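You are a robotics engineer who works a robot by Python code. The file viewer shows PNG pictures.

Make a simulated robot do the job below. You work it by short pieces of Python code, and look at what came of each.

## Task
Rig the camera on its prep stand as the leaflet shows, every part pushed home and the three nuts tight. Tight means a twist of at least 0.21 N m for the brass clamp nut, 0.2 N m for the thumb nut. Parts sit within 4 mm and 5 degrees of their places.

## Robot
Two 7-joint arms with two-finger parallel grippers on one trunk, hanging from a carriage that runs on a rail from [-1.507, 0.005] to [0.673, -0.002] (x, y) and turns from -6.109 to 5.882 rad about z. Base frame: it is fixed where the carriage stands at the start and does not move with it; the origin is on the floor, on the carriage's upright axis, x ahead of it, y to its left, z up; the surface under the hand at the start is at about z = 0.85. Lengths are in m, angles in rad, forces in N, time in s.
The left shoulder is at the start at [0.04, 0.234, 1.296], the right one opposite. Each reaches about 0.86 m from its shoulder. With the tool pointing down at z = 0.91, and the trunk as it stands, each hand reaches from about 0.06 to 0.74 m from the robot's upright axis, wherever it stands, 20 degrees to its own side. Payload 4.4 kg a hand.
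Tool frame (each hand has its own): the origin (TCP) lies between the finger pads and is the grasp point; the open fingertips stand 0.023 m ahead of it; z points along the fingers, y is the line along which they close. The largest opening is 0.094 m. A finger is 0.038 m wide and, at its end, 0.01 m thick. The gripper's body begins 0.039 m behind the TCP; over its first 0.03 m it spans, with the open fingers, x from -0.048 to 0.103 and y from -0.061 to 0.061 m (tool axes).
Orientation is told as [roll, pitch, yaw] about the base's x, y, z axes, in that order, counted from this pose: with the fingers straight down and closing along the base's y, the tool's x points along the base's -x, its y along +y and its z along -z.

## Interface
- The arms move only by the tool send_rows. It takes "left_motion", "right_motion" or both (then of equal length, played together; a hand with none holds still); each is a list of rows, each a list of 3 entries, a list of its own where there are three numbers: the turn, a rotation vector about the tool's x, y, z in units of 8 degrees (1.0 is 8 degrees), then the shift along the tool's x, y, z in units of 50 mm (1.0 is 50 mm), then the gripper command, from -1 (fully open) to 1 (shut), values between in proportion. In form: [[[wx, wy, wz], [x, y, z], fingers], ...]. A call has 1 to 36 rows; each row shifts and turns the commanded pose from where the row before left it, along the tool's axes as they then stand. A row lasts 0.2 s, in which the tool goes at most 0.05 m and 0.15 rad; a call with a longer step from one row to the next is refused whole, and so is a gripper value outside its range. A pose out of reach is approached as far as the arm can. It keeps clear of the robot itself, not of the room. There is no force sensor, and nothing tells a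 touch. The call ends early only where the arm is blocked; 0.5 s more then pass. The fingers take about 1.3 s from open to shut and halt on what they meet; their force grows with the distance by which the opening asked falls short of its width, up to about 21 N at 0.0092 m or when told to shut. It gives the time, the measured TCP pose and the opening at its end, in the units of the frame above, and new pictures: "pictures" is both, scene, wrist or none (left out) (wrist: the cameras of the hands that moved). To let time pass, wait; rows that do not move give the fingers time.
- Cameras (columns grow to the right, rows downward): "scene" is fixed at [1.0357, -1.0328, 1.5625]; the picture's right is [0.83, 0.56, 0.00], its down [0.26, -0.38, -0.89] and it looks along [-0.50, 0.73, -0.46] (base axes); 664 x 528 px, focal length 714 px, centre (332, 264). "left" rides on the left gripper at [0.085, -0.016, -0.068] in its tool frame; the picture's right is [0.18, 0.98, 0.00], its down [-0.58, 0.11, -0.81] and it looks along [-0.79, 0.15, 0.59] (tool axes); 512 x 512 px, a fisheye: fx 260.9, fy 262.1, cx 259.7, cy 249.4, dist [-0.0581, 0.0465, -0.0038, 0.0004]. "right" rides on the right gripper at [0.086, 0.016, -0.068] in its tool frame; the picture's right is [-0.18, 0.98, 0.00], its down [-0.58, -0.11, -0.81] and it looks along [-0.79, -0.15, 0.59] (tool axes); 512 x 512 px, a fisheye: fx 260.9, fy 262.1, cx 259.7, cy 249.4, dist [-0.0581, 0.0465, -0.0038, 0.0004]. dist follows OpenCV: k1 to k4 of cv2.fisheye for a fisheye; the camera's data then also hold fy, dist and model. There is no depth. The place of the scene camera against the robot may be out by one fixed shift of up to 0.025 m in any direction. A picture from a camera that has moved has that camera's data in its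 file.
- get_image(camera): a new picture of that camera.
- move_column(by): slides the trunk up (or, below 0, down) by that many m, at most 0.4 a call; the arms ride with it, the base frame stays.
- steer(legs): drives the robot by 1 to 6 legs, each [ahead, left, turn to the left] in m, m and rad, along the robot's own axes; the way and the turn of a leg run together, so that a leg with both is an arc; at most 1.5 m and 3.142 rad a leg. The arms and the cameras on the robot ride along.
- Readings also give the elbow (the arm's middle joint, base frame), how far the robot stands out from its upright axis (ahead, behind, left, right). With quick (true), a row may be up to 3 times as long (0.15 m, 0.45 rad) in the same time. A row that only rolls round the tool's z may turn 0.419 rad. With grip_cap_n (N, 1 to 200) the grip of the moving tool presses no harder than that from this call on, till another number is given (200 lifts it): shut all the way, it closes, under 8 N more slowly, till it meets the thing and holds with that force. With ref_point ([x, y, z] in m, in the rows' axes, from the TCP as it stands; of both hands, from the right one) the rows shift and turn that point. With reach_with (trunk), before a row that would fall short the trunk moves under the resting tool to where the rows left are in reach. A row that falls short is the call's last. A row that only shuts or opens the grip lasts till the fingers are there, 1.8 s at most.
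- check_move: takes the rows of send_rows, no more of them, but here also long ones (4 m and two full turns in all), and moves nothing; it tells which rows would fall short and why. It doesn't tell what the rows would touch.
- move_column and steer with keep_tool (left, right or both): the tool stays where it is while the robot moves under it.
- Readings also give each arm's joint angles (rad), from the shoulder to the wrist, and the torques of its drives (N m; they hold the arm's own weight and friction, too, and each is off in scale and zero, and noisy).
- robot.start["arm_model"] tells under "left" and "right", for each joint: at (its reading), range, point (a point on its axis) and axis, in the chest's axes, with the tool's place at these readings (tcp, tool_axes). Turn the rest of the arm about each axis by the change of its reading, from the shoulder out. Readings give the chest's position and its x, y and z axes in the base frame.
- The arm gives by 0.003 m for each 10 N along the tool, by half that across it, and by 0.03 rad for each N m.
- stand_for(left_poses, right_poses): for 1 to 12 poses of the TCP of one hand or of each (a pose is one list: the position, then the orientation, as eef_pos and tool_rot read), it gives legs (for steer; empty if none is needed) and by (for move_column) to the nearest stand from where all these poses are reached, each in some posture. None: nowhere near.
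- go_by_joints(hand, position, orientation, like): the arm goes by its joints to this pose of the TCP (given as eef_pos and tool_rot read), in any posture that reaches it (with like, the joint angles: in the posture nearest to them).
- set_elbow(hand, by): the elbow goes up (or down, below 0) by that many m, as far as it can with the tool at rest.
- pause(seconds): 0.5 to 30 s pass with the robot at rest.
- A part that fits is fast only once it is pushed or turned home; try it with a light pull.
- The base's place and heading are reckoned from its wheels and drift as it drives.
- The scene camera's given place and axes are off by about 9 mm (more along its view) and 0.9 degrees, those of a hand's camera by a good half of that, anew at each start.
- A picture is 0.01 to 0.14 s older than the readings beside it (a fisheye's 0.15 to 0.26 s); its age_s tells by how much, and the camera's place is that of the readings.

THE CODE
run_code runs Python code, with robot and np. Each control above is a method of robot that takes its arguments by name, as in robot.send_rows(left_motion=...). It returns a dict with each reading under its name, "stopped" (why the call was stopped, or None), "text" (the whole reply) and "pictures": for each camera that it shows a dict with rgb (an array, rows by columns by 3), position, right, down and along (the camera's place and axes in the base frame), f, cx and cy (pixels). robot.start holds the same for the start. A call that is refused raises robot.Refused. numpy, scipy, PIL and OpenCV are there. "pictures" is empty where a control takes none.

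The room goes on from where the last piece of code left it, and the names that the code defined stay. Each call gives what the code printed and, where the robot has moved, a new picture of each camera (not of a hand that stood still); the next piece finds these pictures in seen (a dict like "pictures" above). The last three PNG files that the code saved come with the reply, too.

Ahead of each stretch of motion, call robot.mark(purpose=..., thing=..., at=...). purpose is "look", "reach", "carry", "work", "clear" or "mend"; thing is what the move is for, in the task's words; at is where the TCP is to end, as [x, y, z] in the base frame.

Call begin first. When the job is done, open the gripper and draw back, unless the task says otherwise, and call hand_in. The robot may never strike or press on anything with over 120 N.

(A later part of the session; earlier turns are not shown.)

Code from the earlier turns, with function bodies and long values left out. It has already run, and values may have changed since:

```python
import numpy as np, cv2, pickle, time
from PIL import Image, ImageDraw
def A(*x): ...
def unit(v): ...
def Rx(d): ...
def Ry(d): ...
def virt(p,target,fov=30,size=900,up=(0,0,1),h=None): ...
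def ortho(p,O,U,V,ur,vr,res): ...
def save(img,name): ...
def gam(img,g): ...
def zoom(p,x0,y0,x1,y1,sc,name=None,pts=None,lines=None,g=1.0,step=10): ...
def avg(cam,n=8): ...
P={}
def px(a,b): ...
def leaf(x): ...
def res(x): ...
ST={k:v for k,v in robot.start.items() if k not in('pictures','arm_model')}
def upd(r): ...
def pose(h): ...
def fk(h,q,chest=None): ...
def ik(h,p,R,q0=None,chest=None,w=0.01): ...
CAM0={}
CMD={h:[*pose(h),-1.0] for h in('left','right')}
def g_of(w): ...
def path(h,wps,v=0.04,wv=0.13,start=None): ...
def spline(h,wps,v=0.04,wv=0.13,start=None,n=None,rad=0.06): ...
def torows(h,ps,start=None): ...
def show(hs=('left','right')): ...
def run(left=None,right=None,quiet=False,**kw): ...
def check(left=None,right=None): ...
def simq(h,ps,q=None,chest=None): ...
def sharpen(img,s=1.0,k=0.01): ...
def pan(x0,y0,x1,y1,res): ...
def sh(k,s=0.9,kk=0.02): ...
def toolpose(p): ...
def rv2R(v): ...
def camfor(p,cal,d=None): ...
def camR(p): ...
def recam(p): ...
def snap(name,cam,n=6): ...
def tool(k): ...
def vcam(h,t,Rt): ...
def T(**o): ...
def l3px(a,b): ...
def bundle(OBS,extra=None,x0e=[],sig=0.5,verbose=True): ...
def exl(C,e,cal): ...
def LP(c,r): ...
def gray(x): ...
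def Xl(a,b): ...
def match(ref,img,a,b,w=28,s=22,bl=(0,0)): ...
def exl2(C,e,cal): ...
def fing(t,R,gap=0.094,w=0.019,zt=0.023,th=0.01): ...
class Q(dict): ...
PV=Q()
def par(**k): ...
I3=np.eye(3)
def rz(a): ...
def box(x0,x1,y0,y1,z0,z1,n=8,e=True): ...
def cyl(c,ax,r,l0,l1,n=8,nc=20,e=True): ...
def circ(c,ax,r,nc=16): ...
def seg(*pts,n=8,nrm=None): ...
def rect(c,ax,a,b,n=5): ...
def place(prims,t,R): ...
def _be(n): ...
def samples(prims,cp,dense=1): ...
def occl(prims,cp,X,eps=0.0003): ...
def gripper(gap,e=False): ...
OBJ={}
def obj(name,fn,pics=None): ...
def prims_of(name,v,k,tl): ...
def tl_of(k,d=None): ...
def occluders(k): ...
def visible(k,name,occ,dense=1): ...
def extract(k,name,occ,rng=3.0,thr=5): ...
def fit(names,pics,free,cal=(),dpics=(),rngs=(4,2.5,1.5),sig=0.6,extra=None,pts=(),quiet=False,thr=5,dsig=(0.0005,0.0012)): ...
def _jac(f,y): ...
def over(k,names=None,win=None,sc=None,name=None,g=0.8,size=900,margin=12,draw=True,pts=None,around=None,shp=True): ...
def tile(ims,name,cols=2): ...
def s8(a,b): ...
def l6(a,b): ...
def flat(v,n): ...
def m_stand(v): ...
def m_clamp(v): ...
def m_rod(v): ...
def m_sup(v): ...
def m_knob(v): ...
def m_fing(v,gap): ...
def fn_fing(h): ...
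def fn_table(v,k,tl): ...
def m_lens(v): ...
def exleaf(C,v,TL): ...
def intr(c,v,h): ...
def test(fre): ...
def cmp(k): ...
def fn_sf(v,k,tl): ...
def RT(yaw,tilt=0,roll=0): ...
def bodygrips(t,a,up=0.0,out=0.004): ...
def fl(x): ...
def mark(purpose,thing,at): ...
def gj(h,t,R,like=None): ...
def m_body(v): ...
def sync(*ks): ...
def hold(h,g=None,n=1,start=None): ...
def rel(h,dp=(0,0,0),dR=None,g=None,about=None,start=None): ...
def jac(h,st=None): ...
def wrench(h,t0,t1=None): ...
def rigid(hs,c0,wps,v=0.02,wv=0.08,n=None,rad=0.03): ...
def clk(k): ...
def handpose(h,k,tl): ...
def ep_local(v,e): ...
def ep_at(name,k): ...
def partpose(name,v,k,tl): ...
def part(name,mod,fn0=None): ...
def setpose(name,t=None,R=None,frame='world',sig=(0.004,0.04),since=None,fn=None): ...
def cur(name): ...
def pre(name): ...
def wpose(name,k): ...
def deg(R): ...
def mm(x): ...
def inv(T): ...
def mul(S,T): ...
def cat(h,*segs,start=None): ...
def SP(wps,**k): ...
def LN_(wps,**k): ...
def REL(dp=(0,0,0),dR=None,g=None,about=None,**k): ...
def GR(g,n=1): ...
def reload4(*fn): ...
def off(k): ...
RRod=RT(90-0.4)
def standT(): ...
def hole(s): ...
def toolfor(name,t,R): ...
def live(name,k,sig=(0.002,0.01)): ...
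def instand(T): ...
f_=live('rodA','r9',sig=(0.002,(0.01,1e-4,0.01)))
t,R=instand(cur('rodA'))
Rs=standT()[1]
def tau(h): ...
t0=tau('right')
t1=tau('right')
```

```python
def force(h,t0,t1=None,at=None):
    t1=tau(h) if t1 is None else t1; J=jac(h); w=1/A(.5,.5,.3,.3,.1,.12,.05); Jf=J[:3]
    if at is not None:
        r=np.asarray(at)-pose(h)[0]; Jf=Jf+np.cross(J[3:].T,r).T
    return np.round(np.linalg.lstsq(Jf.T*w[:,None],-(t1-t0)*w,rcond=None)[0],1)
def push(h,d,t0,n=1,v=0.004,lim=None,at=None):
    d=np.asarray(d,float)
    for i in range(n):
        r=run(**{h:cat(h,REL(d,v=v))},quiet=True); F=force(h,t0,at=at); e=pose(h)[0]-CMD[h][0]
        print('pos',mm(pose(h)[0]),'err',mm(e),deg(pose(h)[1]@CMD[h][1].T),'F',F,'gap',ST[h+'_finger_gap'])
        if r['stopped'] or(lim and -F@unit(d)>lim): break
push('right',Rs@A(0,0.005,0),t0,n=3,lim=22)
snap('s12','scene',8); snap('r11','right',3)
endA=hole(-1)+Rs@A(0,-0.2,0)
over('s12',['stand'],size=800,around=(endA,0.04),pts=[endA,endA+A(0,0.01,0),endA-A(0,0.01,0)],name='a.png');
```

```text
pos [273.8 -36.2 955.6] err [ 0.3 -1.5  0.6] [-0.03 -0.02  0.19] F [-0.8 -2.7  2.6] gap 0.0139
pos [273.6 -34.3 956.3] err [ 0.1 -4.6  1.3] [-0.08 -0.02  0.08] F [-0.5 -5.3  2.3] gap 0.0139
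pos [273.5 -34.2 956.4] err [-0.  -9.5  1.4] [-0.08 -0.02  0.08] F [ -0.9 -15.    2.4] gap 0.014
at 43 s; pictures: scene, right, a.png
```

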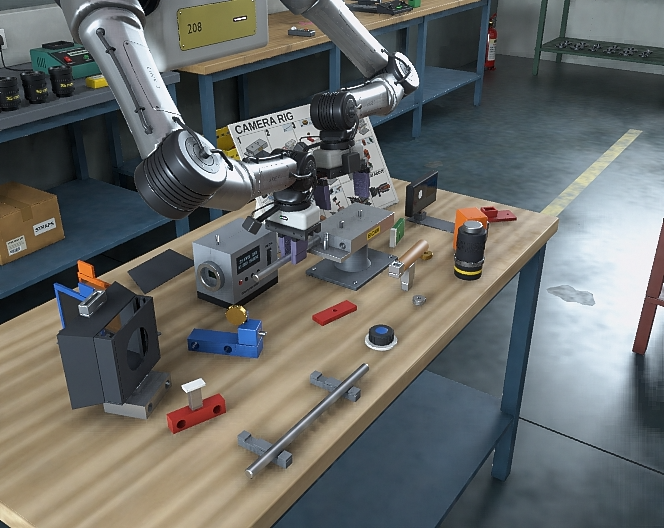

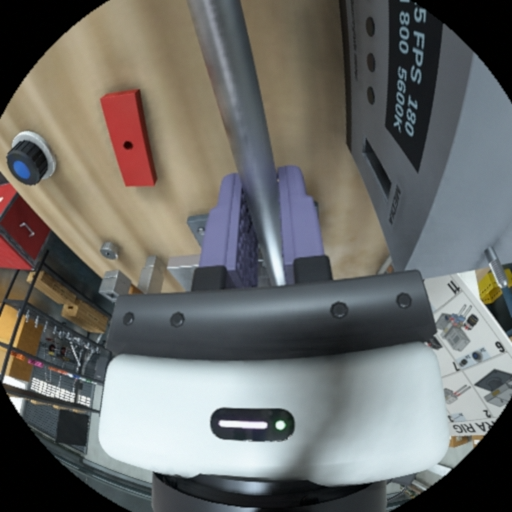

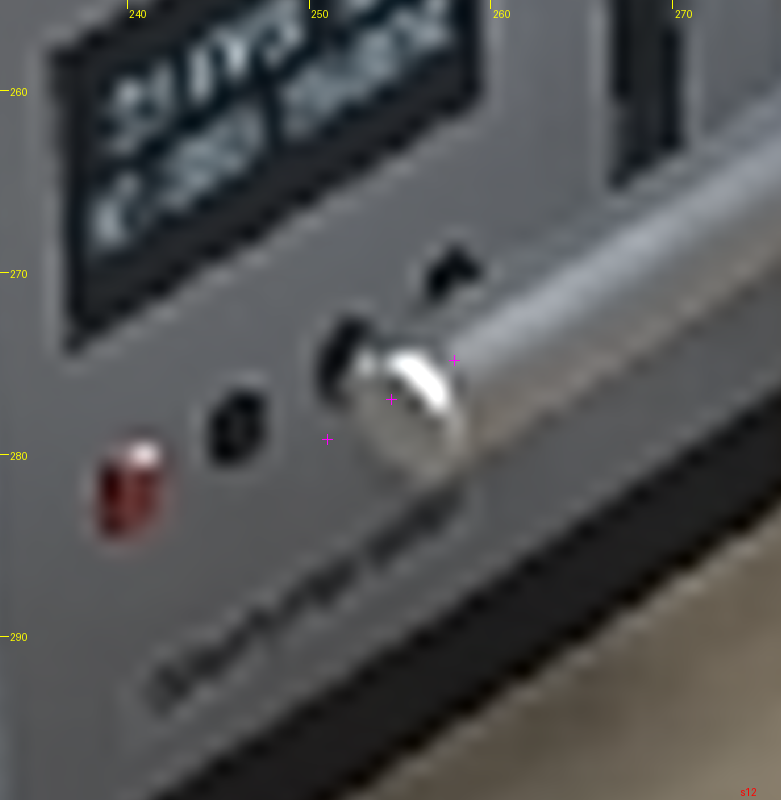

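```python
push('right',Rs@A(0,0.004,0),t0,n=1)
print(tau('right')-t0)
push('right',Rs@A(0,-0.0175,0),t0,n=1,v=0.006)
print(tau('right')-t0)
snap('s13','scene',8); snap('r12','right',3)
tile([over(k,['stand'],size=500,around=(endA,0.03),pts=[endA,endA+A(0,0.01,0),endA-A(0,0.01,0)]) for k in('s12','s13')],'a.png');
```

```text
pos [272.4 -33.5 955.5] err [ -1.1 -12.8   0.5] [-0.83  0.21  0.14] F [ -3.  -22.3   3.6] gap 0.0142
[  1.59 -11.48   4.81   1.14  -1.04   3.34   0.08]
pos [272.9 -37.6 955.4] err [-0.6  0.6  0.4] [-0.37 -0.13  0.08] F [-0.1 -1.5 -0.9] gap 0.0141
[ 0.85 -1.27  0.16  0.52 -0.12  0.22 -0.04]
at 45 s; pictures: scene, right, a.png
```

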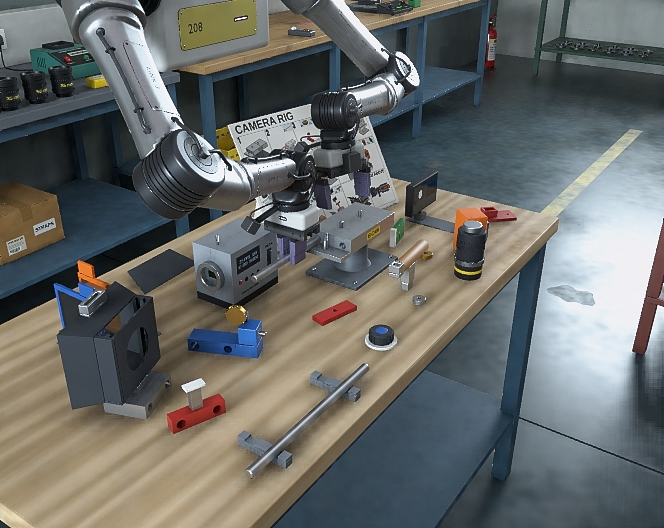

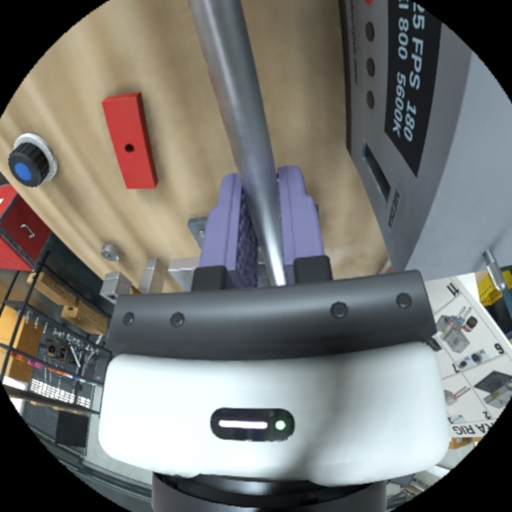

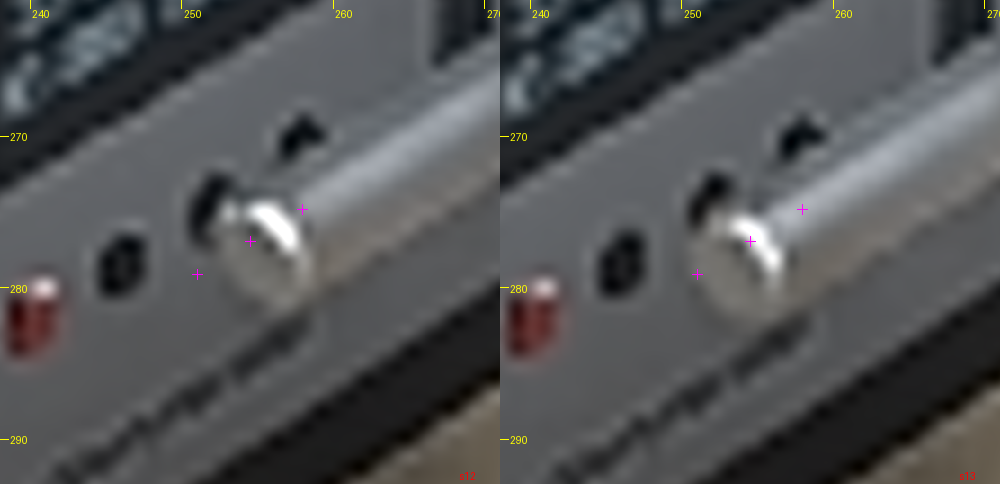

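```python
tS,Rs=standT()
im=ortho(P['l9'],tS+A(0,0,PV.s_h),Rs[:,1],Rs[:,0],(-0.04,0.18),(-0.06,0.06),0.0002)
g=gray(im); prof=np.abs(g[:,1:]-g[:,:-1])[80:250].mean(0); i=np.argmax(prof[640:740])+640; print('seam',-0.04+i*0.0002)
save(im,'a.png')
# leaflet: affine camera of the final panel
W_=np.array([(0.065,0.0018,0),(0.065,0.170,0.004),(0.05,0.171,0.1116),(0.05,0,0.077),(0.048,0.0057,0.236),(-0.048,0.0057,0.236),(0.048,0.146,0.236)])
uv_=np.array([(850,1165),(1240,1045),(1222,778),(822,960),(830,590),(705,490),(1160,487)],float)
M_=np.linalg.lstsq(np.c_[W_,np.ones(len(W_))],uv_,rcond=None)[0]; print(M_,np.c_[W_,np.ones(len(W_))]@M_-uv_)
for x,uv in((0.03,(330,1050)),(-0.03,(248,985))):
    b=np.array(uv)-A(x,0,0.094,1)@M_; print('rod end',b@M_[1]/(M_[1]@M_[1]),b[0]/M_[1,0])
for k in('r9','r10','r11','r12'):
    fit(['body','clamp','knob'],[k],[],dpics=[k],rngs=(4,2),dsig=(0.001,0.004),quiet=True); print(k,mm(instand(tool(k))[0]))
```

```text
seam 0.10139999999999999
[[ 1313.5098   984.7429]
 [ 2336.1742  -649.9137]
 [  -17.0456 -2371.7948]
 [  758.663   1100.3381]] [[-1.7537 -1.8235]
 [ 1.1226 -0.6261]
 [-0.078  -4.2523]
 [ 1.026   6.947 ]
 [ 1.0049 -5.8423]
 [-0.092  -0.3776]
 [-1.2298  5.9748]]
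rod end -0.20114087037593664 -0.1996709111721982
rod end -0.2017542116567865 -0.2010361403594025
r9 [ -30.6 -166.8  106.5]
r10 [ -29.7 -142.5  103.6]
r11 [-29.4 -81.8 104.6]
r12 [-30.5 -85.8 105.5]
at 45 s; pictures: a.png
```

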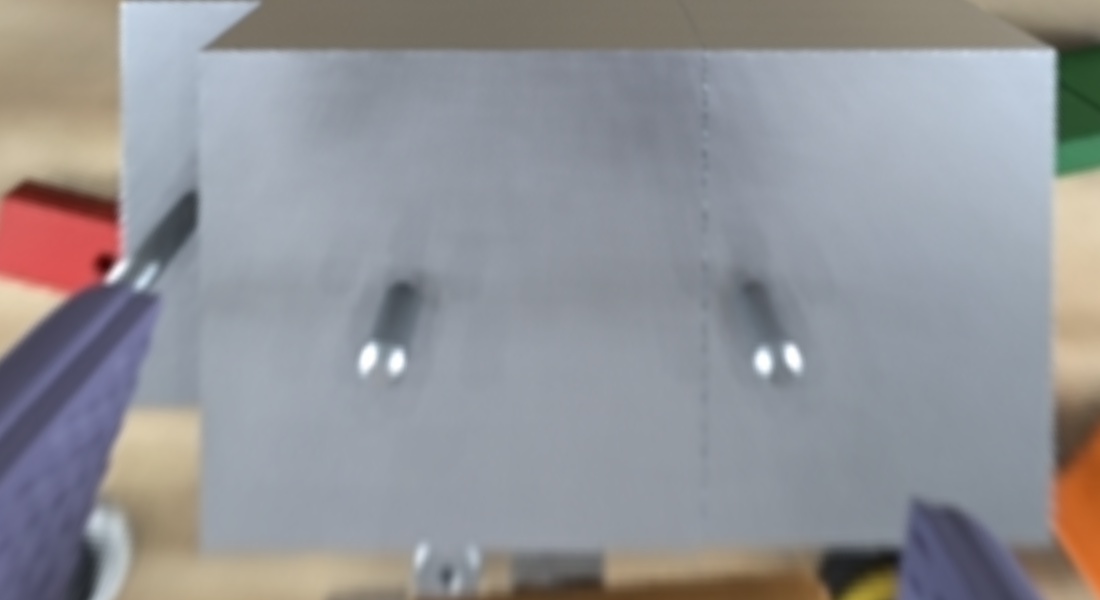

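```python
push('right',Rs@A(0,0.011,0),t0,n=1)
run(right=cat('right',REL(Rs@A(0,-0.005,0),v=0.005),GR(g_of(0.032))),quiet=True)
gB=A(PV.rBx-0.0008,PV.rBy+0.001-0.024,0.8805)
mark('reach','rod',gB)
run(right=cat('right',REL((0,-0.005,0.035),v=0.02),SP([(A(0.33,-0.10,1.01),RRod),(gB+A(-0.02,0.02,0.07),RRod),(gB+A(0,0,0.04),RRod)],v=0.045),LN_([(gB,RRod)],v=0.016)))
setpose('rodA',fn=lambda v:mul(flat(v,'st'),(A(-0.03,-0.05,v.s_hz),I3)),since=ST['clock']-1)
snap('r13','right',4); snap('s14','scene',8)
fit(['rodB','sup'],['r13'],[],dpics=['r13'],rngs=(6,3,2),dsig=(0.001,0.003),thr=3)
T_=mul(inv(tool('r13')),cur('rodB')); print('rod in tool',mm(T_[0]),T_[1][:,1])
tile([over('r13',['rodB','sup'],size=700),over('s14',['rodA'],size=500,around=(endA,0.03))],'a.png')
```

```text
pos [273.3 -32.6 955.2] err [-0.2 -5.4  0.2] [-0.48 -0.13  0.08] F [ -0.8 -12.3   0.6] gap 0.014
t 50.0 chest [-0.0007, 0.0005, 1.4464]
right pos [ 0.533  -0.3574  0.8821] err mm [-0.  -1.2  1.6] deg [ 0.06 -0.06  0.13] gap 0.0319 
   q [0.962, 0.637, -1.747, 0.977, 1.419, -0.859, -1.122] tau [18.81, 5.57, 5.45, -0.47, 0.04, 0.06, -0.04] elbow [0.2978, -0.4327, 1.2578]

r13 [ 0.2  0.6 -1.2  0.6 -1.3 -1.5]; n {'r13': 34} rms 0.32
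rod in tool [-22.5  -1.1  11.2] [-1.     -0.0014  0.0007]
at 50 s; pictures: scene, right, a.png
```

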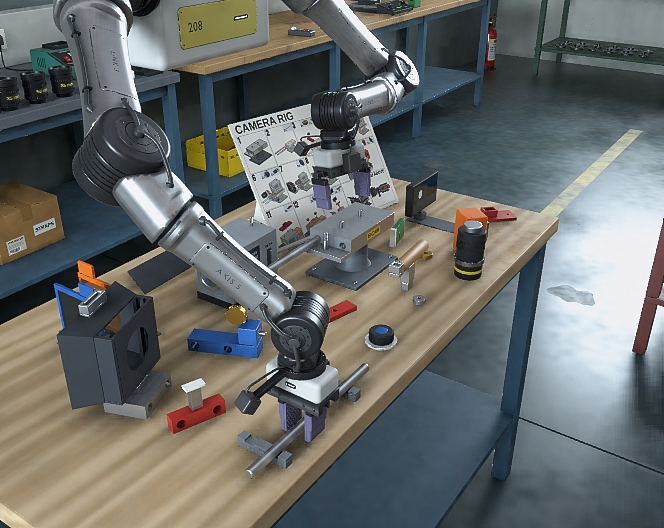

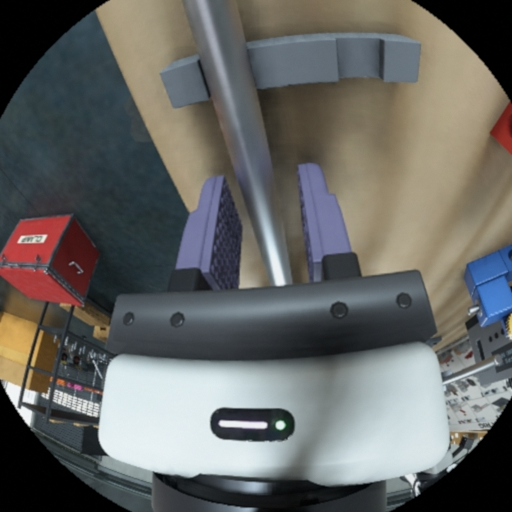

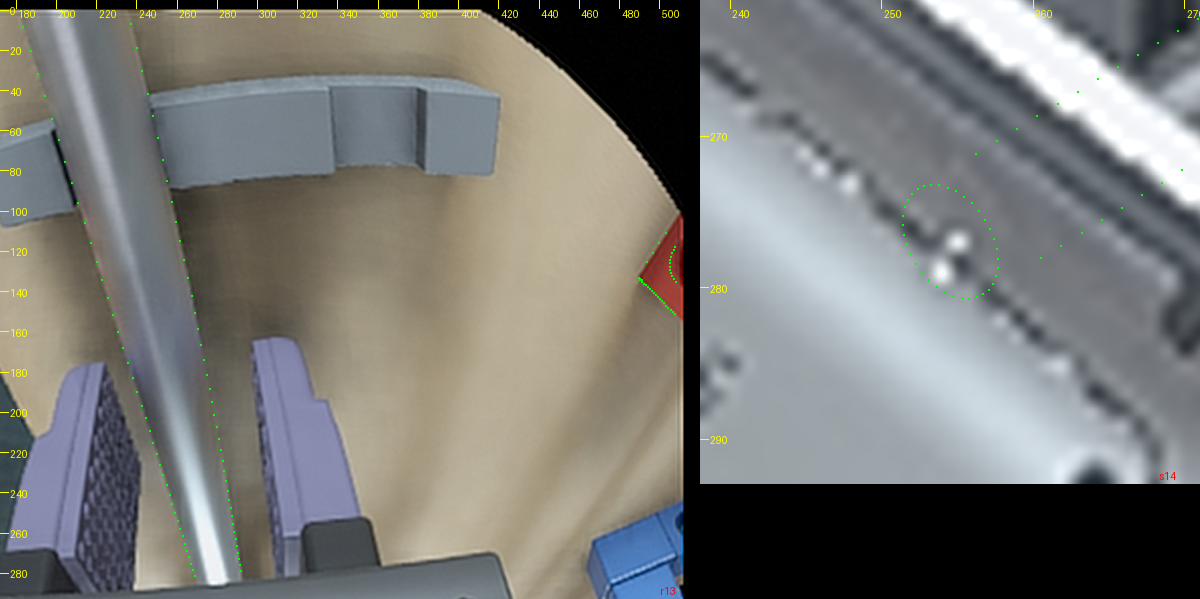

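```python
a_=np.arctan2(0.0516,0.1182); o_=A(0.2312,-0.2986,0)+rz(a_)@A(0.044,0.017,0)+A(0.002,0.002,0)
par(ffx=(o_[0],.01),ffy=(o_[1],.01),ffa=(a_,.06),g_l0=(0.044,.002),g_l1=(0.085,.004),g_w=(0.016,.003),g_h=(0.025,.002),g_hz=(0.0125,.002),g_b0=(0.052,.004),g_b1=(0.083,.004),g_bw=(0.014,.003),g_bh=(0.055,.004),
    g_gx=(0.048,.005),g_gz=(0.075,.005),g_gr=(0.019,.002),g_g0=(-0.005,.004),g_g1=(0.004,.004),g_sz=(0.04,.004),g_sl=(0.016,.004),g_sr=(0.003,.0003),g_hr=(0.0075,.0005))
def m_ff(v): return [box(-v.g_l0,v.g_l1,-v.g_w,v.g_w,0,v.g_h,n=10),box(v.g_b0,v.g_b1,-v.g_bw,v.g_bw,v.g_h-0.001,v.g_bh,n=6),cyl((v.g_gx,0,v.g_gz),'y',v.g_gr,v.g_g0,v.g_g1,n=2,nc=24),cyl((v.g_b1,0,v.g_sz),'x',v.g_sr,0,v.g_sl,n=4,nc=8)]+[circ((s*0.03,t*(v.g_w+1e-4),v.g_hz),'y' if t>0 else '-y',v.g_hr) for s in(-1,1) for t in(-1,1)]
part('ff',m_ff,lambda v:flat(v,'ff'))
FFP=['s1','r2','r3','r4','r7','r8','r0','l2']
fit(['ff'],FFP,['ffx','ffy','ffa'],rngs=(8,5))
fit(['ff'],FFP,['ffx','ffy','ffa','g_*'],dpics=FFP,rngs=(5,3,2),dsig=(0.001,0.004))
tile([over(k,['ff'],size=500) for k in('s1','r2','r3','r4','r7','r8')],'a.png',3)
t,R=cur('ff'); th=np.linspace(0,6.3,60); gp=np.array([t+R@A(PV.g_gx+PV.g_gr*np.cos(a),y,PV.g_gz+PV.g_gr*np.sin(a)) for a in th for y in(PV.g_g0,PV.g_g1)])
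gs=(gp-tS)@Rs; print('gear to rod B',mm(np.hypot(gs[:,0]-0.03,gs[:,2]-PV.s_hz).min()-0.0075),mm(gs.min(0)),mm(gs.max(0)))
```

```text
ffx=267.8(0.1) ffy=-263.7(0.1) ffa=417.0(1.7)
n {'s1': 165, 'r2': 97, 'r3': 126, 'r4': 127, 'r7': 147, 'r8': 57, 'r0': 85, 'l2': 130} rms 1.48
ffx=268.9(0.3) ffy=-261.6(0.2) ffa=398.9(2.3) g_l0=44.0(0.4) g_l1=83.5(0.2) g_w=17.0(0.1) g_h=24.5(0.2) g_hz=12.5(0.2) g_b0=50.7(0.2) g_b1=82.8(0.2) g_bw=16.3(0.1) g_bh=58.5(0.2) g_gx=45.2(0.2) g_gz=75.4(0.2) g_gr=17.8(0.1) g_g0=-6.9(0.2) g_g1=1.5(0.2) g_sz=43.1(0.3) g_sl=10.8(0.4) g_sr=3.0(0.2) g_hr=7.4(0.1)
r2 [ 0.5  0.2  0.2 -0.3 -1.2  0.5]; r3 [ 0.5 -1.4  0.6 -3.3 -2.6 -0.7]; r4 [ 0.1 -0.3  0.   0.2 -0.8 -1.1]; r7 [ 0.6 -0.3 -0.6 -2.  -0.2  0.3]; r8 [ 0.9  0.5 -1.4 -2.3 -1.6 -1.6]; r0 [ 0.  -0.5 -0.3 -0.8  0.8 -0.6]; l2 [ 0.4  0.1  0.1 -0.8 -1.3  2.8]; n {'s1': 169, 'r2': 89, 'r3': 115, 'r4': 120, 'r7': 152, 'r8': 61, 'r0': 82, 'l2': 123} rms 0.48
gear to rod B 3.4 [ -10.2 -307.    57.6] [  25.8 -285.2   93.2]
at 50 s; pictures: a.png
```

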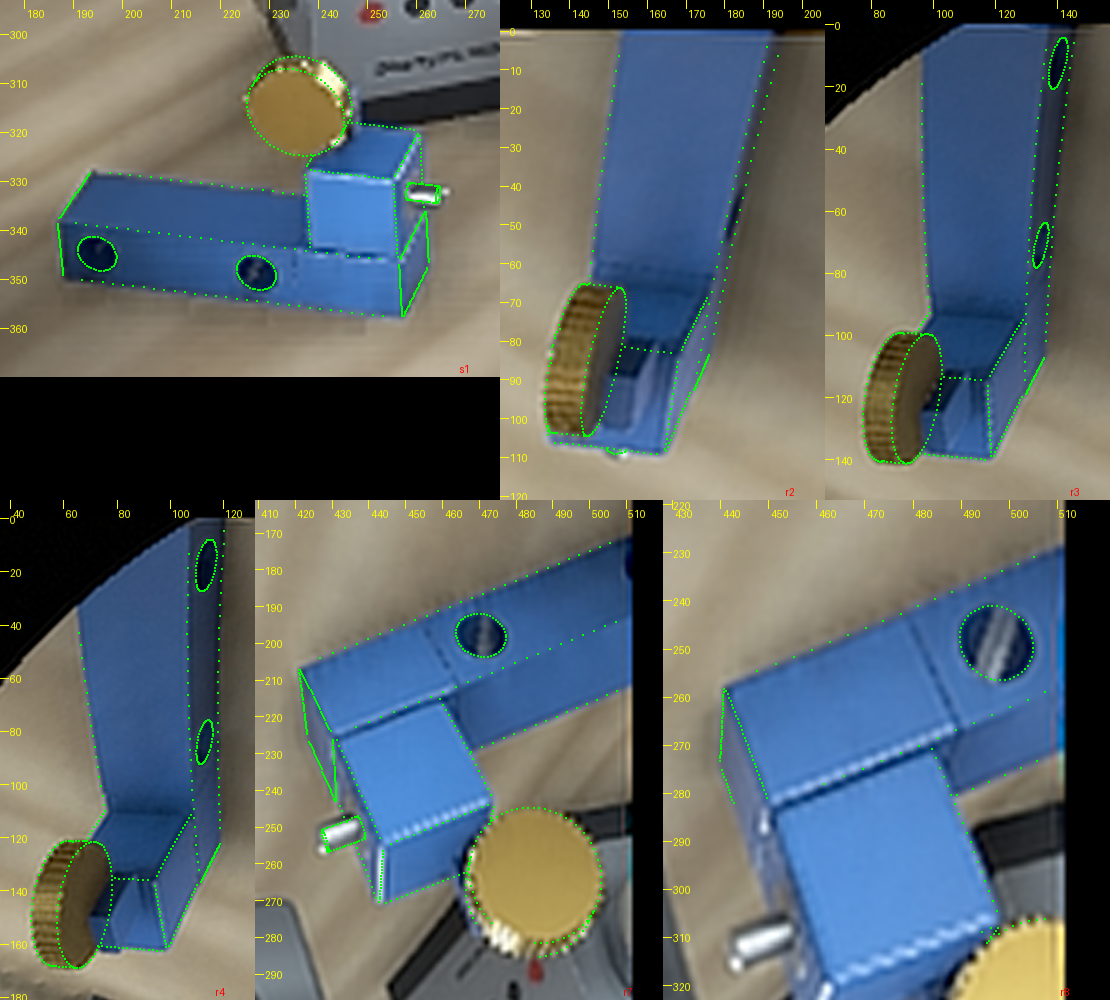

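```python
run(right=cat('right',REL((0.001,0,0),g=1),GR(1)))
snap('r14','right',4)
fit(['rodB','sup'],['r14'],[],dpics=['r14'],rngs=(5,3,2),dsig=(0.001,0.003),thr=3)
T_=mul(inv(tool('r14')),cur('rodB')); print('rod in tool',mm(T_[0]),T_[1][:,1])
setpose('rodB',*T_,frame='right',sig=(0.001,0.005),since=ST['clock']+0.01)
tgt=toolfor('rodB',hole(1)+Rs@A(0,-0.15-0.02,0.003),Rs@rz(-0.001)); o=A(0.001,0.001,-0.0005)
mark('carry','rod',tgt[0])
pr=cat('right',REL((0,0,0.02),v=0.012),SP([(A(0.51,-0.33,0.965),RRod),(A(0.36,-0.19,0.985),tgt[1]),(tgt[0]-o+A(0,-0.02,0.014),tgt[1])],v=0.04),LN_([(tgt[0]-o,tgt[1])],v=0.012))
run(right=pr)
snap('l12','left'); snap('r15','right'); snap('s15','scene',8)
fit(['stand','body','clamp','knob'],['l12','r15'],[],dpics=['l12','r15'],rngs=(6,3,2),dsig=(0.001,0.004))
f_=live('rodB','r15',sig=(0.002,(0.01,1e-4,0.01)))
fit(['rodB','stand','body','clamp','knob'],['l12','r15','s15'],[f_],dpics=['l12','r15'],rngs=(3,2,1.5),dsig=(0.001,0.004),thr=3)
t,R=instand(cur('rodB')); print('tip',mm(t+R@A(0,.15,0)),'dir',mm(R[:,1]),mm(off('r15')[0]),deg(off('r15')[1]))
tile([over('l12',['rodA','rodB','stand'],size=750,around=(hole(1)+A(0,-0.05,0),0.09)),over('s15',['rodA','rodB','stand'],size=750,around=(hole(1)+A(0,-0.04,0),0.08)),over('r15',['rodA','rodB','clamp','knob','body'],size=750)],'a.png')
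```

```text
t 51.1 chest [-0.0007, 0.0006, 1.4463]
right pos [ 0.5326 -0.3567  0.8809] err mm [-1.4 -0.5  0.4] deg [ 0.06 -0.17  0.13] gap 0.0137 
   q [0.962, 0.632, -1.744, 0.967, 1.421, -0.859, -1.129] tau [19.32, 6.17, 4.89, -0.05, -0.09, -0.1, 0.06] elbow [0.2971, -0.4306, 1.2615]

r14 [ 0.6 -0.9 -0.4 -0.  -0.6  0.3]; n {'r14': 23} rms 0.47
rod in tool [-22.9  -0.1  11.4] [-1.     -0.0031  0.0006]
t 54.3 chest [0.0004, 0.0002, 1.4457]
right pos [ 0.3334 -0.1451  0.9607] err mm [ 0.2 -0.7  0.7] deg [-0.09 -0.01 -0.15] gap 0.0137 
   q [0.977, 0.654, -1.878, 1.953, 0.831, -1.197, -0.04] tau [14.79, 3.4, 6.23, 4.06, -0.03, -0.03, 0.05] elbow [0.2956, -0.4362, 1.2646]

l12 [ 3.3  0.8 -0.9 -0.8  1.8  1.8]; r15 [ 2.3 -1.2  0.3 -3.7 -0.3 -1.7]; n {'l12': 191, 'r15': 205} rms 0.58
rodB2_x=0.2(0.2) rodB2_y=-0.1(0.5) rodB2_z=0.4(0.2) rodB2_rx=3.1(2.4) rodB2_ry=-0.0(0.1) rodB2_rz=-0.1(2.0)
l12 [ 3.3  0.7 -0.9  0.   1.   1.3]; r15 [ 2.5 -1.3  0.4 -3.6  0.6 -1.2]; n {'l12': 211, 'r15': 222, 's15': 500} rms 0.47
tip [ 32.2 -22.5  98.2] dir [   5.8 1000.    -2.9] [ 2.2 -1.5  0.7] [-0.34  0.08 -0.24]
at 54 s; pictures: scene, right, a.png
```

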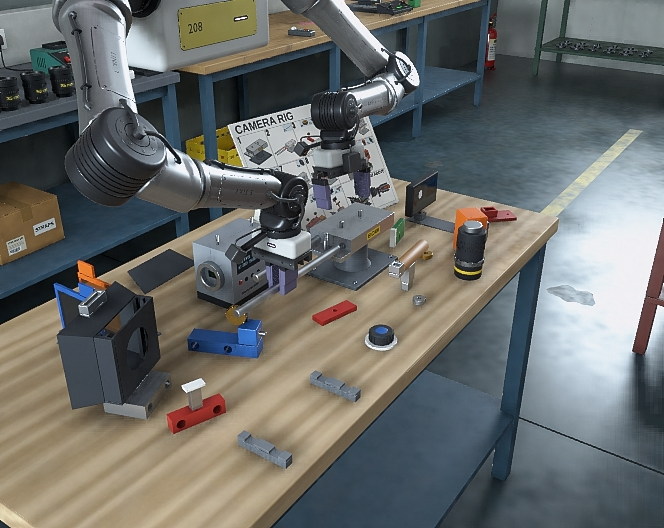

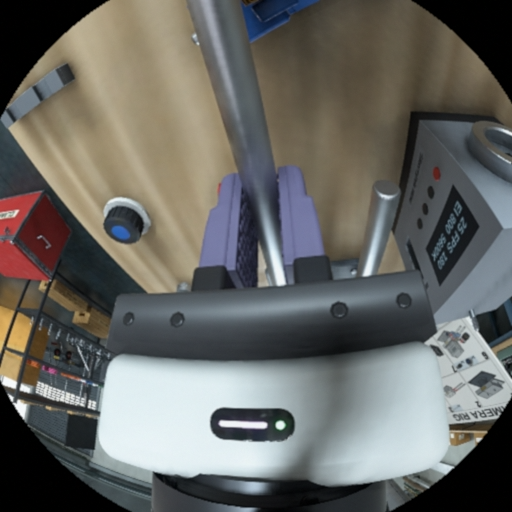

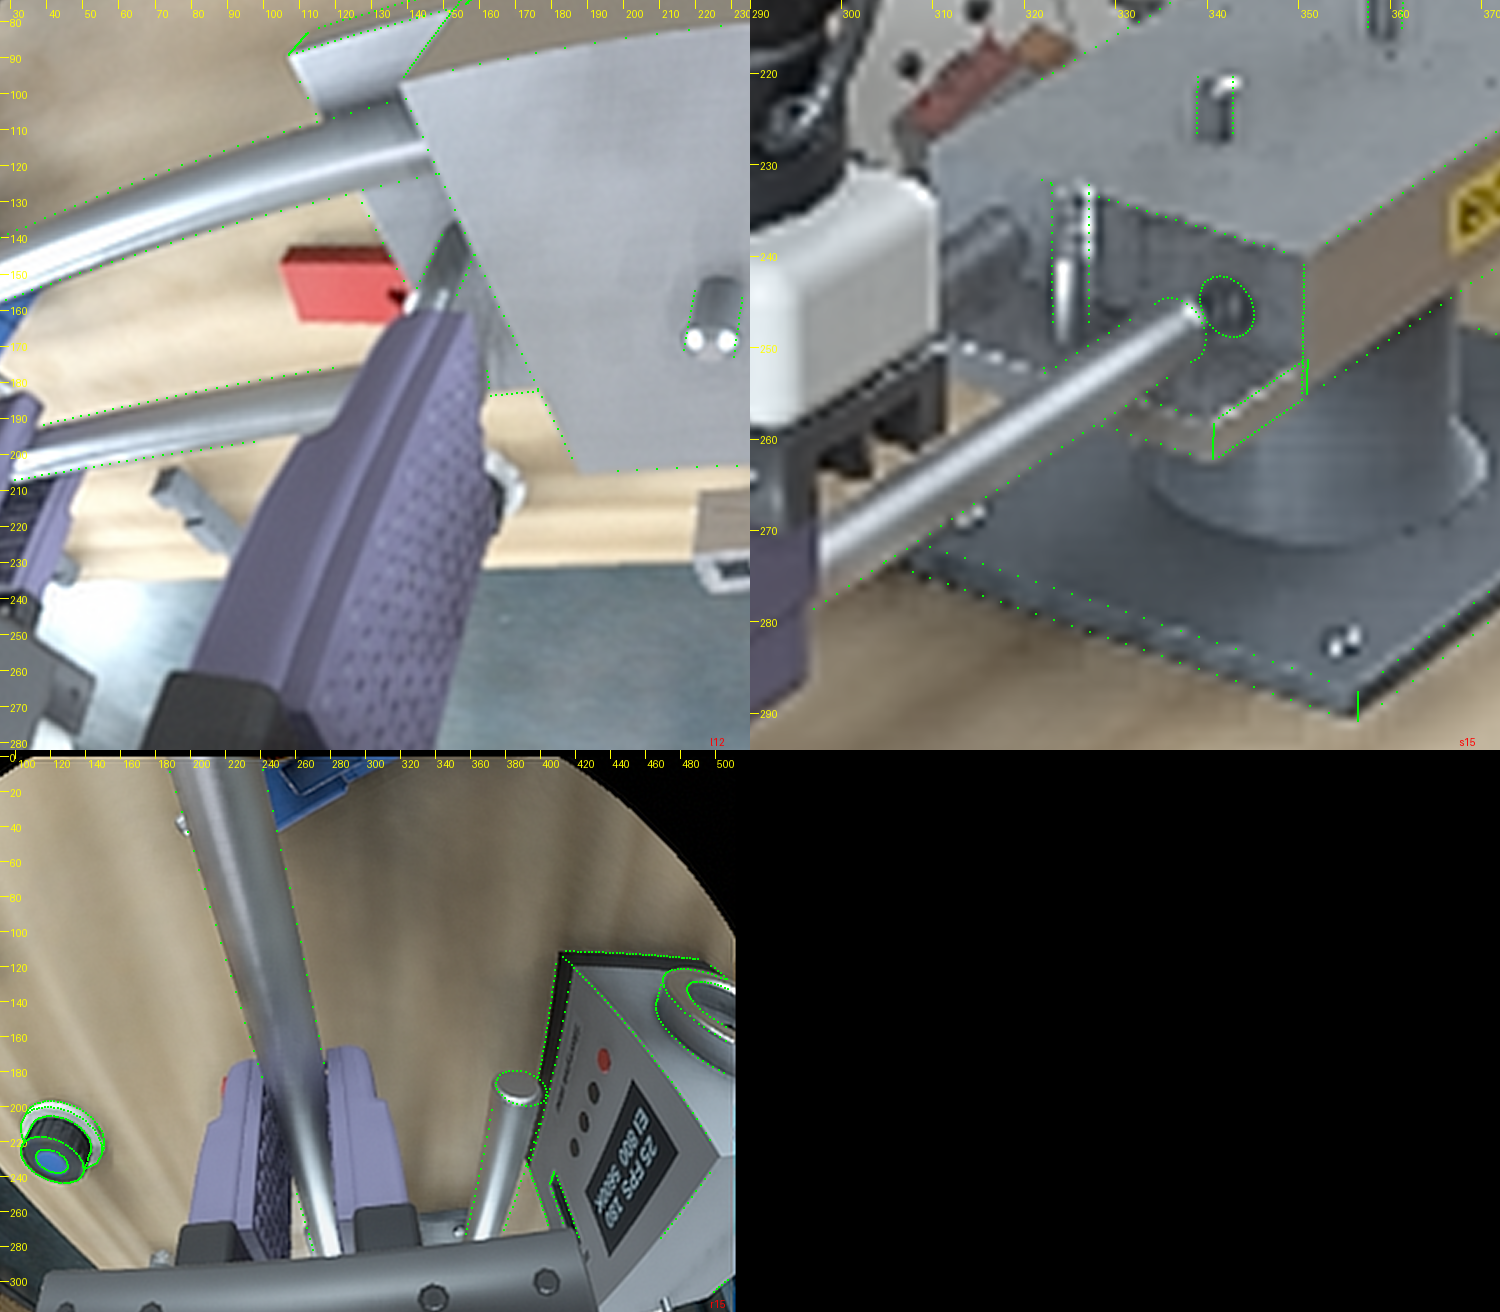

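```python
mark('work','rod',CMD['right'][0]+A(0,0.123,-0.004))
run(right=cat('right',REL(Rs@A(-0.0011,0.016,-0.004),rz(0.0045)@Rx(0.1),v=0.006)),quiet=True)
t0=tau('right')
push('right',Rs@A(0,0.016,0),t0,v=0.004)
if abs(pose('right')[0][1]-CMD['right'][0][1])<0.003:
    push('right',Rs@A(0,0.084,0),t0,v=0.014)
    push('right',Rs@A(0,0.007,0),t0,n=2,lim=12)
snap('r16','right',4); snap('s16','scene',6)
```

```text
pos [ 332.1 -112.6  957.9] err [-0.1 -0.2  1.9] [-0.13 -0.35 -0.01] F [ 0.3  0.7 -1.8] gap 0.0137
pos [332.7 -28.4 956.6] err [ 0.1 -0.   0.6] [ 0.1  -0.01 -0.12] F [ 0.4 -1.2 -2.4] gap 0.0137
pos [332.7 -25.4 955.1] err [ 0.1 -4.  -0.9] [-0.02  0.05 -0.01] F [-0.6 -7.7 -2.1] gap 0.0137
pos [332.9 -25.  954.6] err [  0.3 -10.6  -1.4] [-0.42  0.05 -0.07] F [ -0.9 -20.7   0.4] gap 0.0142
at 59 s; pictures: scene, right, left
```

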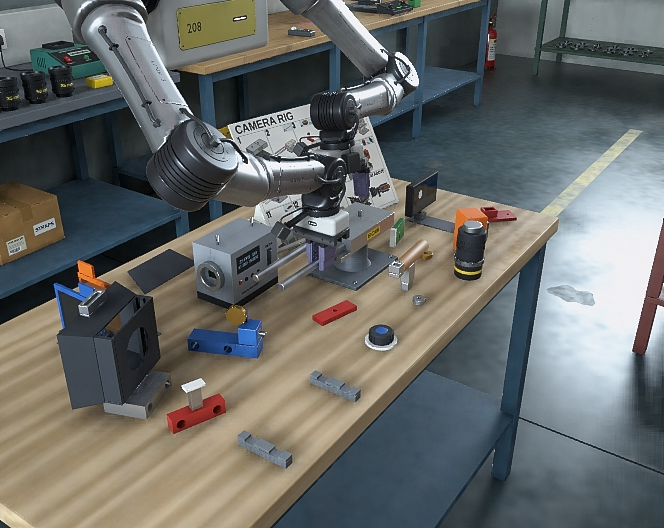

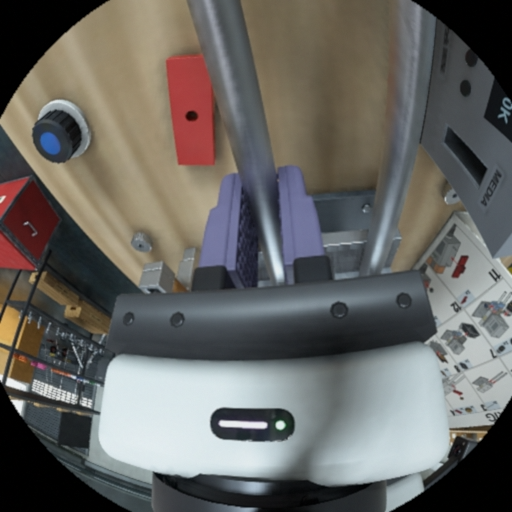

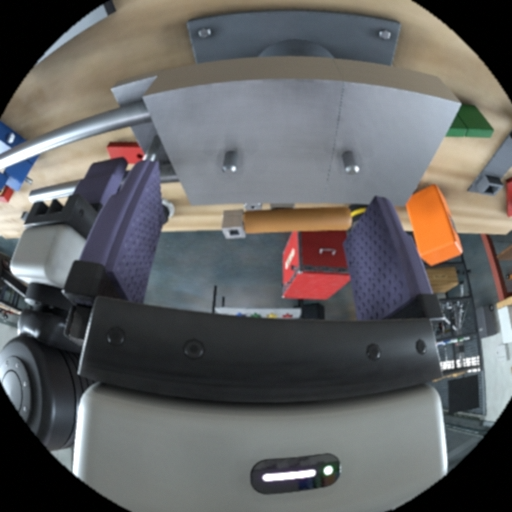

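```python
snap('l13','left',6); snap('s17','scene',8)
def diffim(a,b,win,sc): 
    x0,y0,x1,y1=win; d=128+2*(P[b]['rgb']-P[a]['rgb'])[y0:y1,x0:x1]; return np.array(Image.fromarray(np.clip(d,0,255).astype(np.uint8)).resize((int((x1-x0)*sc),int((y1-y0)*sc))))
tile([diffim('l12','l13',(0,0,512,260),2),diffim('s15','s17',(280,170,480,320),4)],'a.png',1)
show(); print(P['l12']['st']['left_eef_pos'],P['l12']['st']['left_joint angles'])
```

```text
left pos [0.2886 0.1112 1.0305] err mm [-1.4 -3.8  0.5] deg [-0.1   0.29 -0.21] gap 0.0943 
   q [0.539, 0.67, -1.372, 2.26, 0.503, -1.609, 1.178] tau [10.1, 3.86, 7.69, 5.05, -0.18, 0.21, 0.03] elbow [0.2046, 0.4434, 1.1812]
right pos [ 0.3329 -0.025   0.9546] err mm [  0.3 -10.6  -1.4] deg [-0.42  0.05 -0.07] gap 0.0142 
   q [0.939, 0.337, -1.831, 1.787, 0.857, -1.302, 0.063] tau [16.14, -10.08, 10.09, 6.64, -0.24, 3.13, 0.1] elbow [0.3289, -0.3311, 1.2252]
[0.2894, 0.1146, 1.0309] [0.541, 0.67, -1.372, 2.262, 0.503, -1.611, 1.178]
at 59 s; pictures: a.png
```

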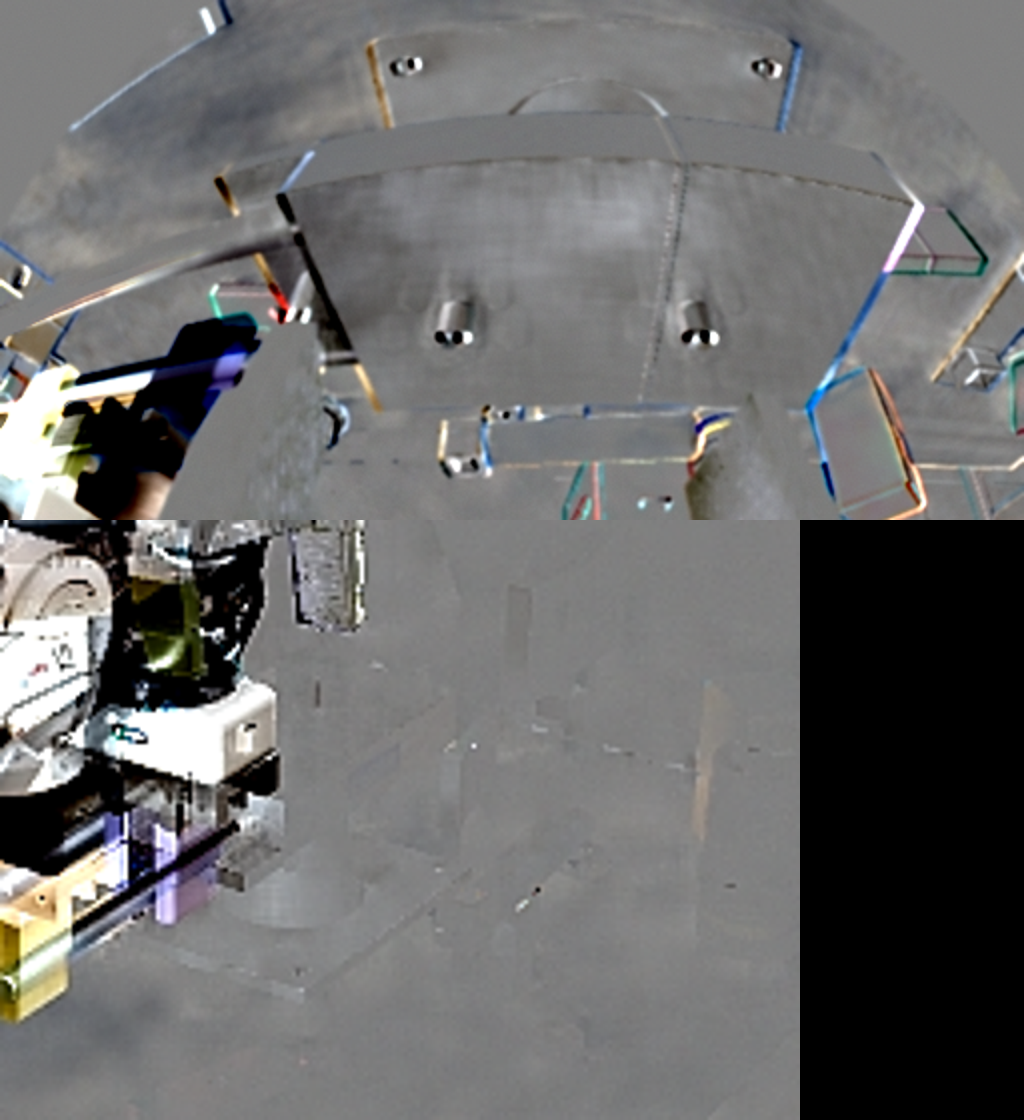

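```python
run(right=cat('right',REL(Rs@A(0,-0.0088,0),v=0.005),GR(g_of(0.032))))
setpose('rodB',fn=lambda v:mul(flat(v,'st'),(A(0.03,-0.05,v.s_hz),I3)),since=57)
def m_hand(h,gap):
    sg=1 if h=='right' else -1
    L=[box(-0.026,0.026,-0.052,0.052,-0.06,-0.043),box(-0.027,0.027,-0.05,0.05,-0.102,-0.06),box(-0.048,-0.027,-0.016,0.016,-0.088,-0.039),cyl((0,0,0),'z',0.04,-0.125,-0.102),cyl((0,0,0),'z',0.052,-0.21,-0.125,e=False)]
    c=A(0.085,sg*0.016,-0.068); M=CAM0[h][1]
    L.append(dict(k='box',c=c-M[:,2]*0.011,R=M,h=A(0.014,0.014,0.012),n=6))
    L.append(dict(k='box',c=A(0.058,sg*0.01,-0.098),R=Ry(-35),h=A(0.035,0.008,0.004),n=6))
    for s in(-1,1): L+=[box(-0.019,0.019,s*gap/2,s*(gap/2+0.011),0,0.023),box(-0.019,0.019,s*gap/2,s*(gap/2+0.014),-0.043,0)]
    return L
def fn_hand(v,k,tl):
    st=P[k].get('st',robot.start); L=[]
    for h in('left','right'): L+=place(m_hand(h,st[h+'_finger_gap']),*handpose(h,k,tl))
    return L
def hview(k,h,r=0.11,size=520):
    obj('hand',fn_hand); OBJ['hand']['noocc']=True; t,R=handpose(h,k,tl_of(k)); im=over(k,['hand'],size=size,around=(t+R@A(0.02,0,-0.06),r),g=0.7); OBJ.pop('hand'); return im
P['s0']['st']=robot.start
tile([hview('s0','right'),hview('s10','right'),hview('s4','left'),hview('s9','left'),hview('s6','right'),hview('s6','left')],'a.png',3)
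```

```text
t 60.4 chest [0.0001, 0.0001, 1.4459]
right pos [ 0.3335 -0.0235  0.9574] err mm [ 0.9 -0.3  1.4] deg [ 0.1  -0.07 -0.07] gap 0.0321 
   q [0.939, 0.346, -1.829, 1.796, 0.853, -1.297, 0.061] tau [15.13, 0.23, 6.63, 4.13, -0.07, 0.06, 0.02] elbow [0.3282, -0.3327, 1.2231]
at 60 s; pictures: scene, right, left, a.png
```

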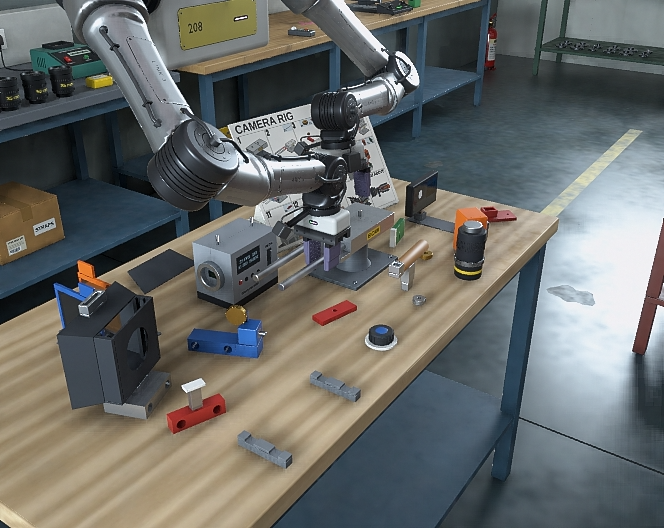

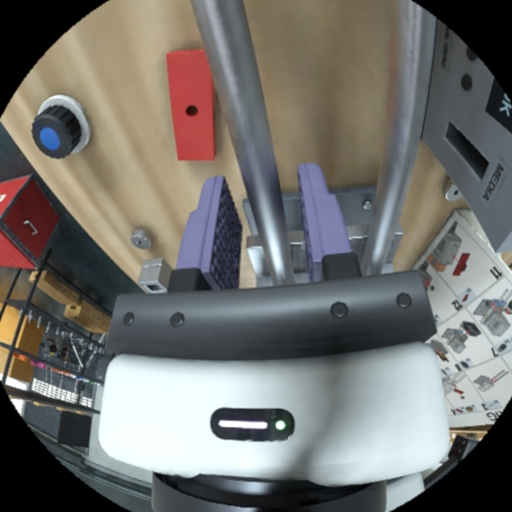

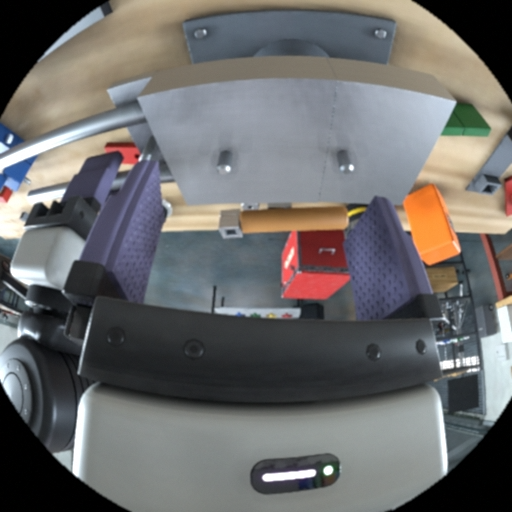

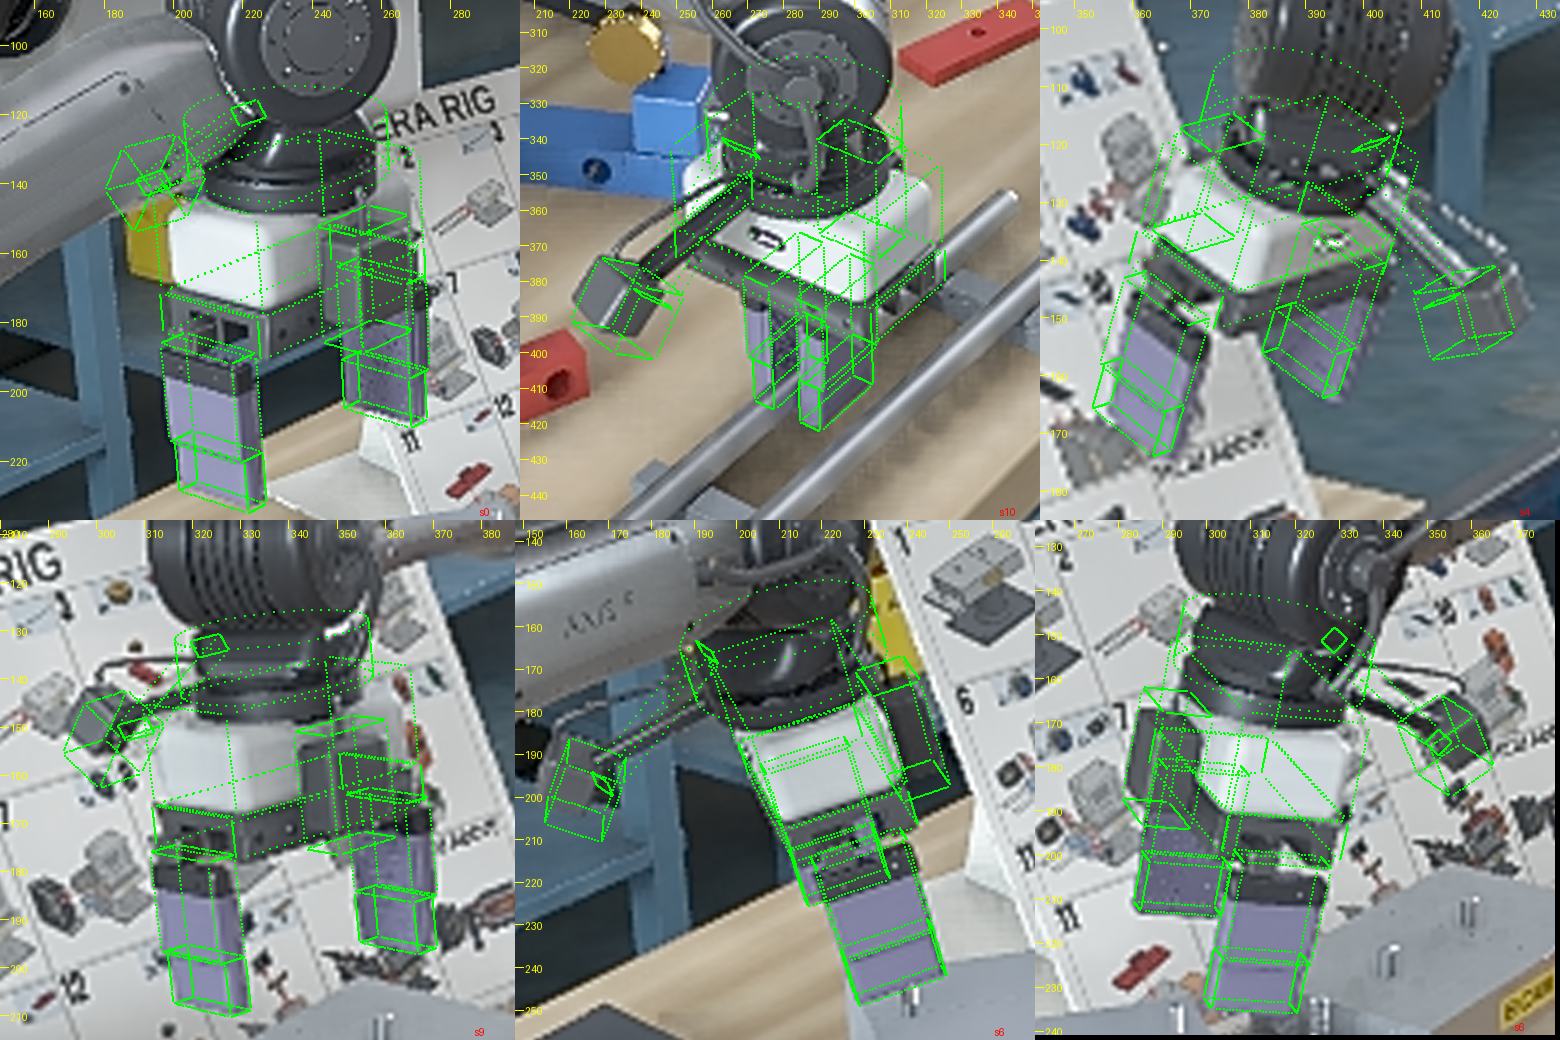

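```python
tile([zoom(sh('l0'),250,0,512,180,5.8),zoom(sh('l9'),200,80,512,270,4.8)],'a.png',1)
tile([zoom(sh('l1'),330,0,512,140,8),zoom(P['s1'],380,160,530,300,7,g=0.7)],'b.png',1)
```

```text
at 60 s; pictures: a.png
```

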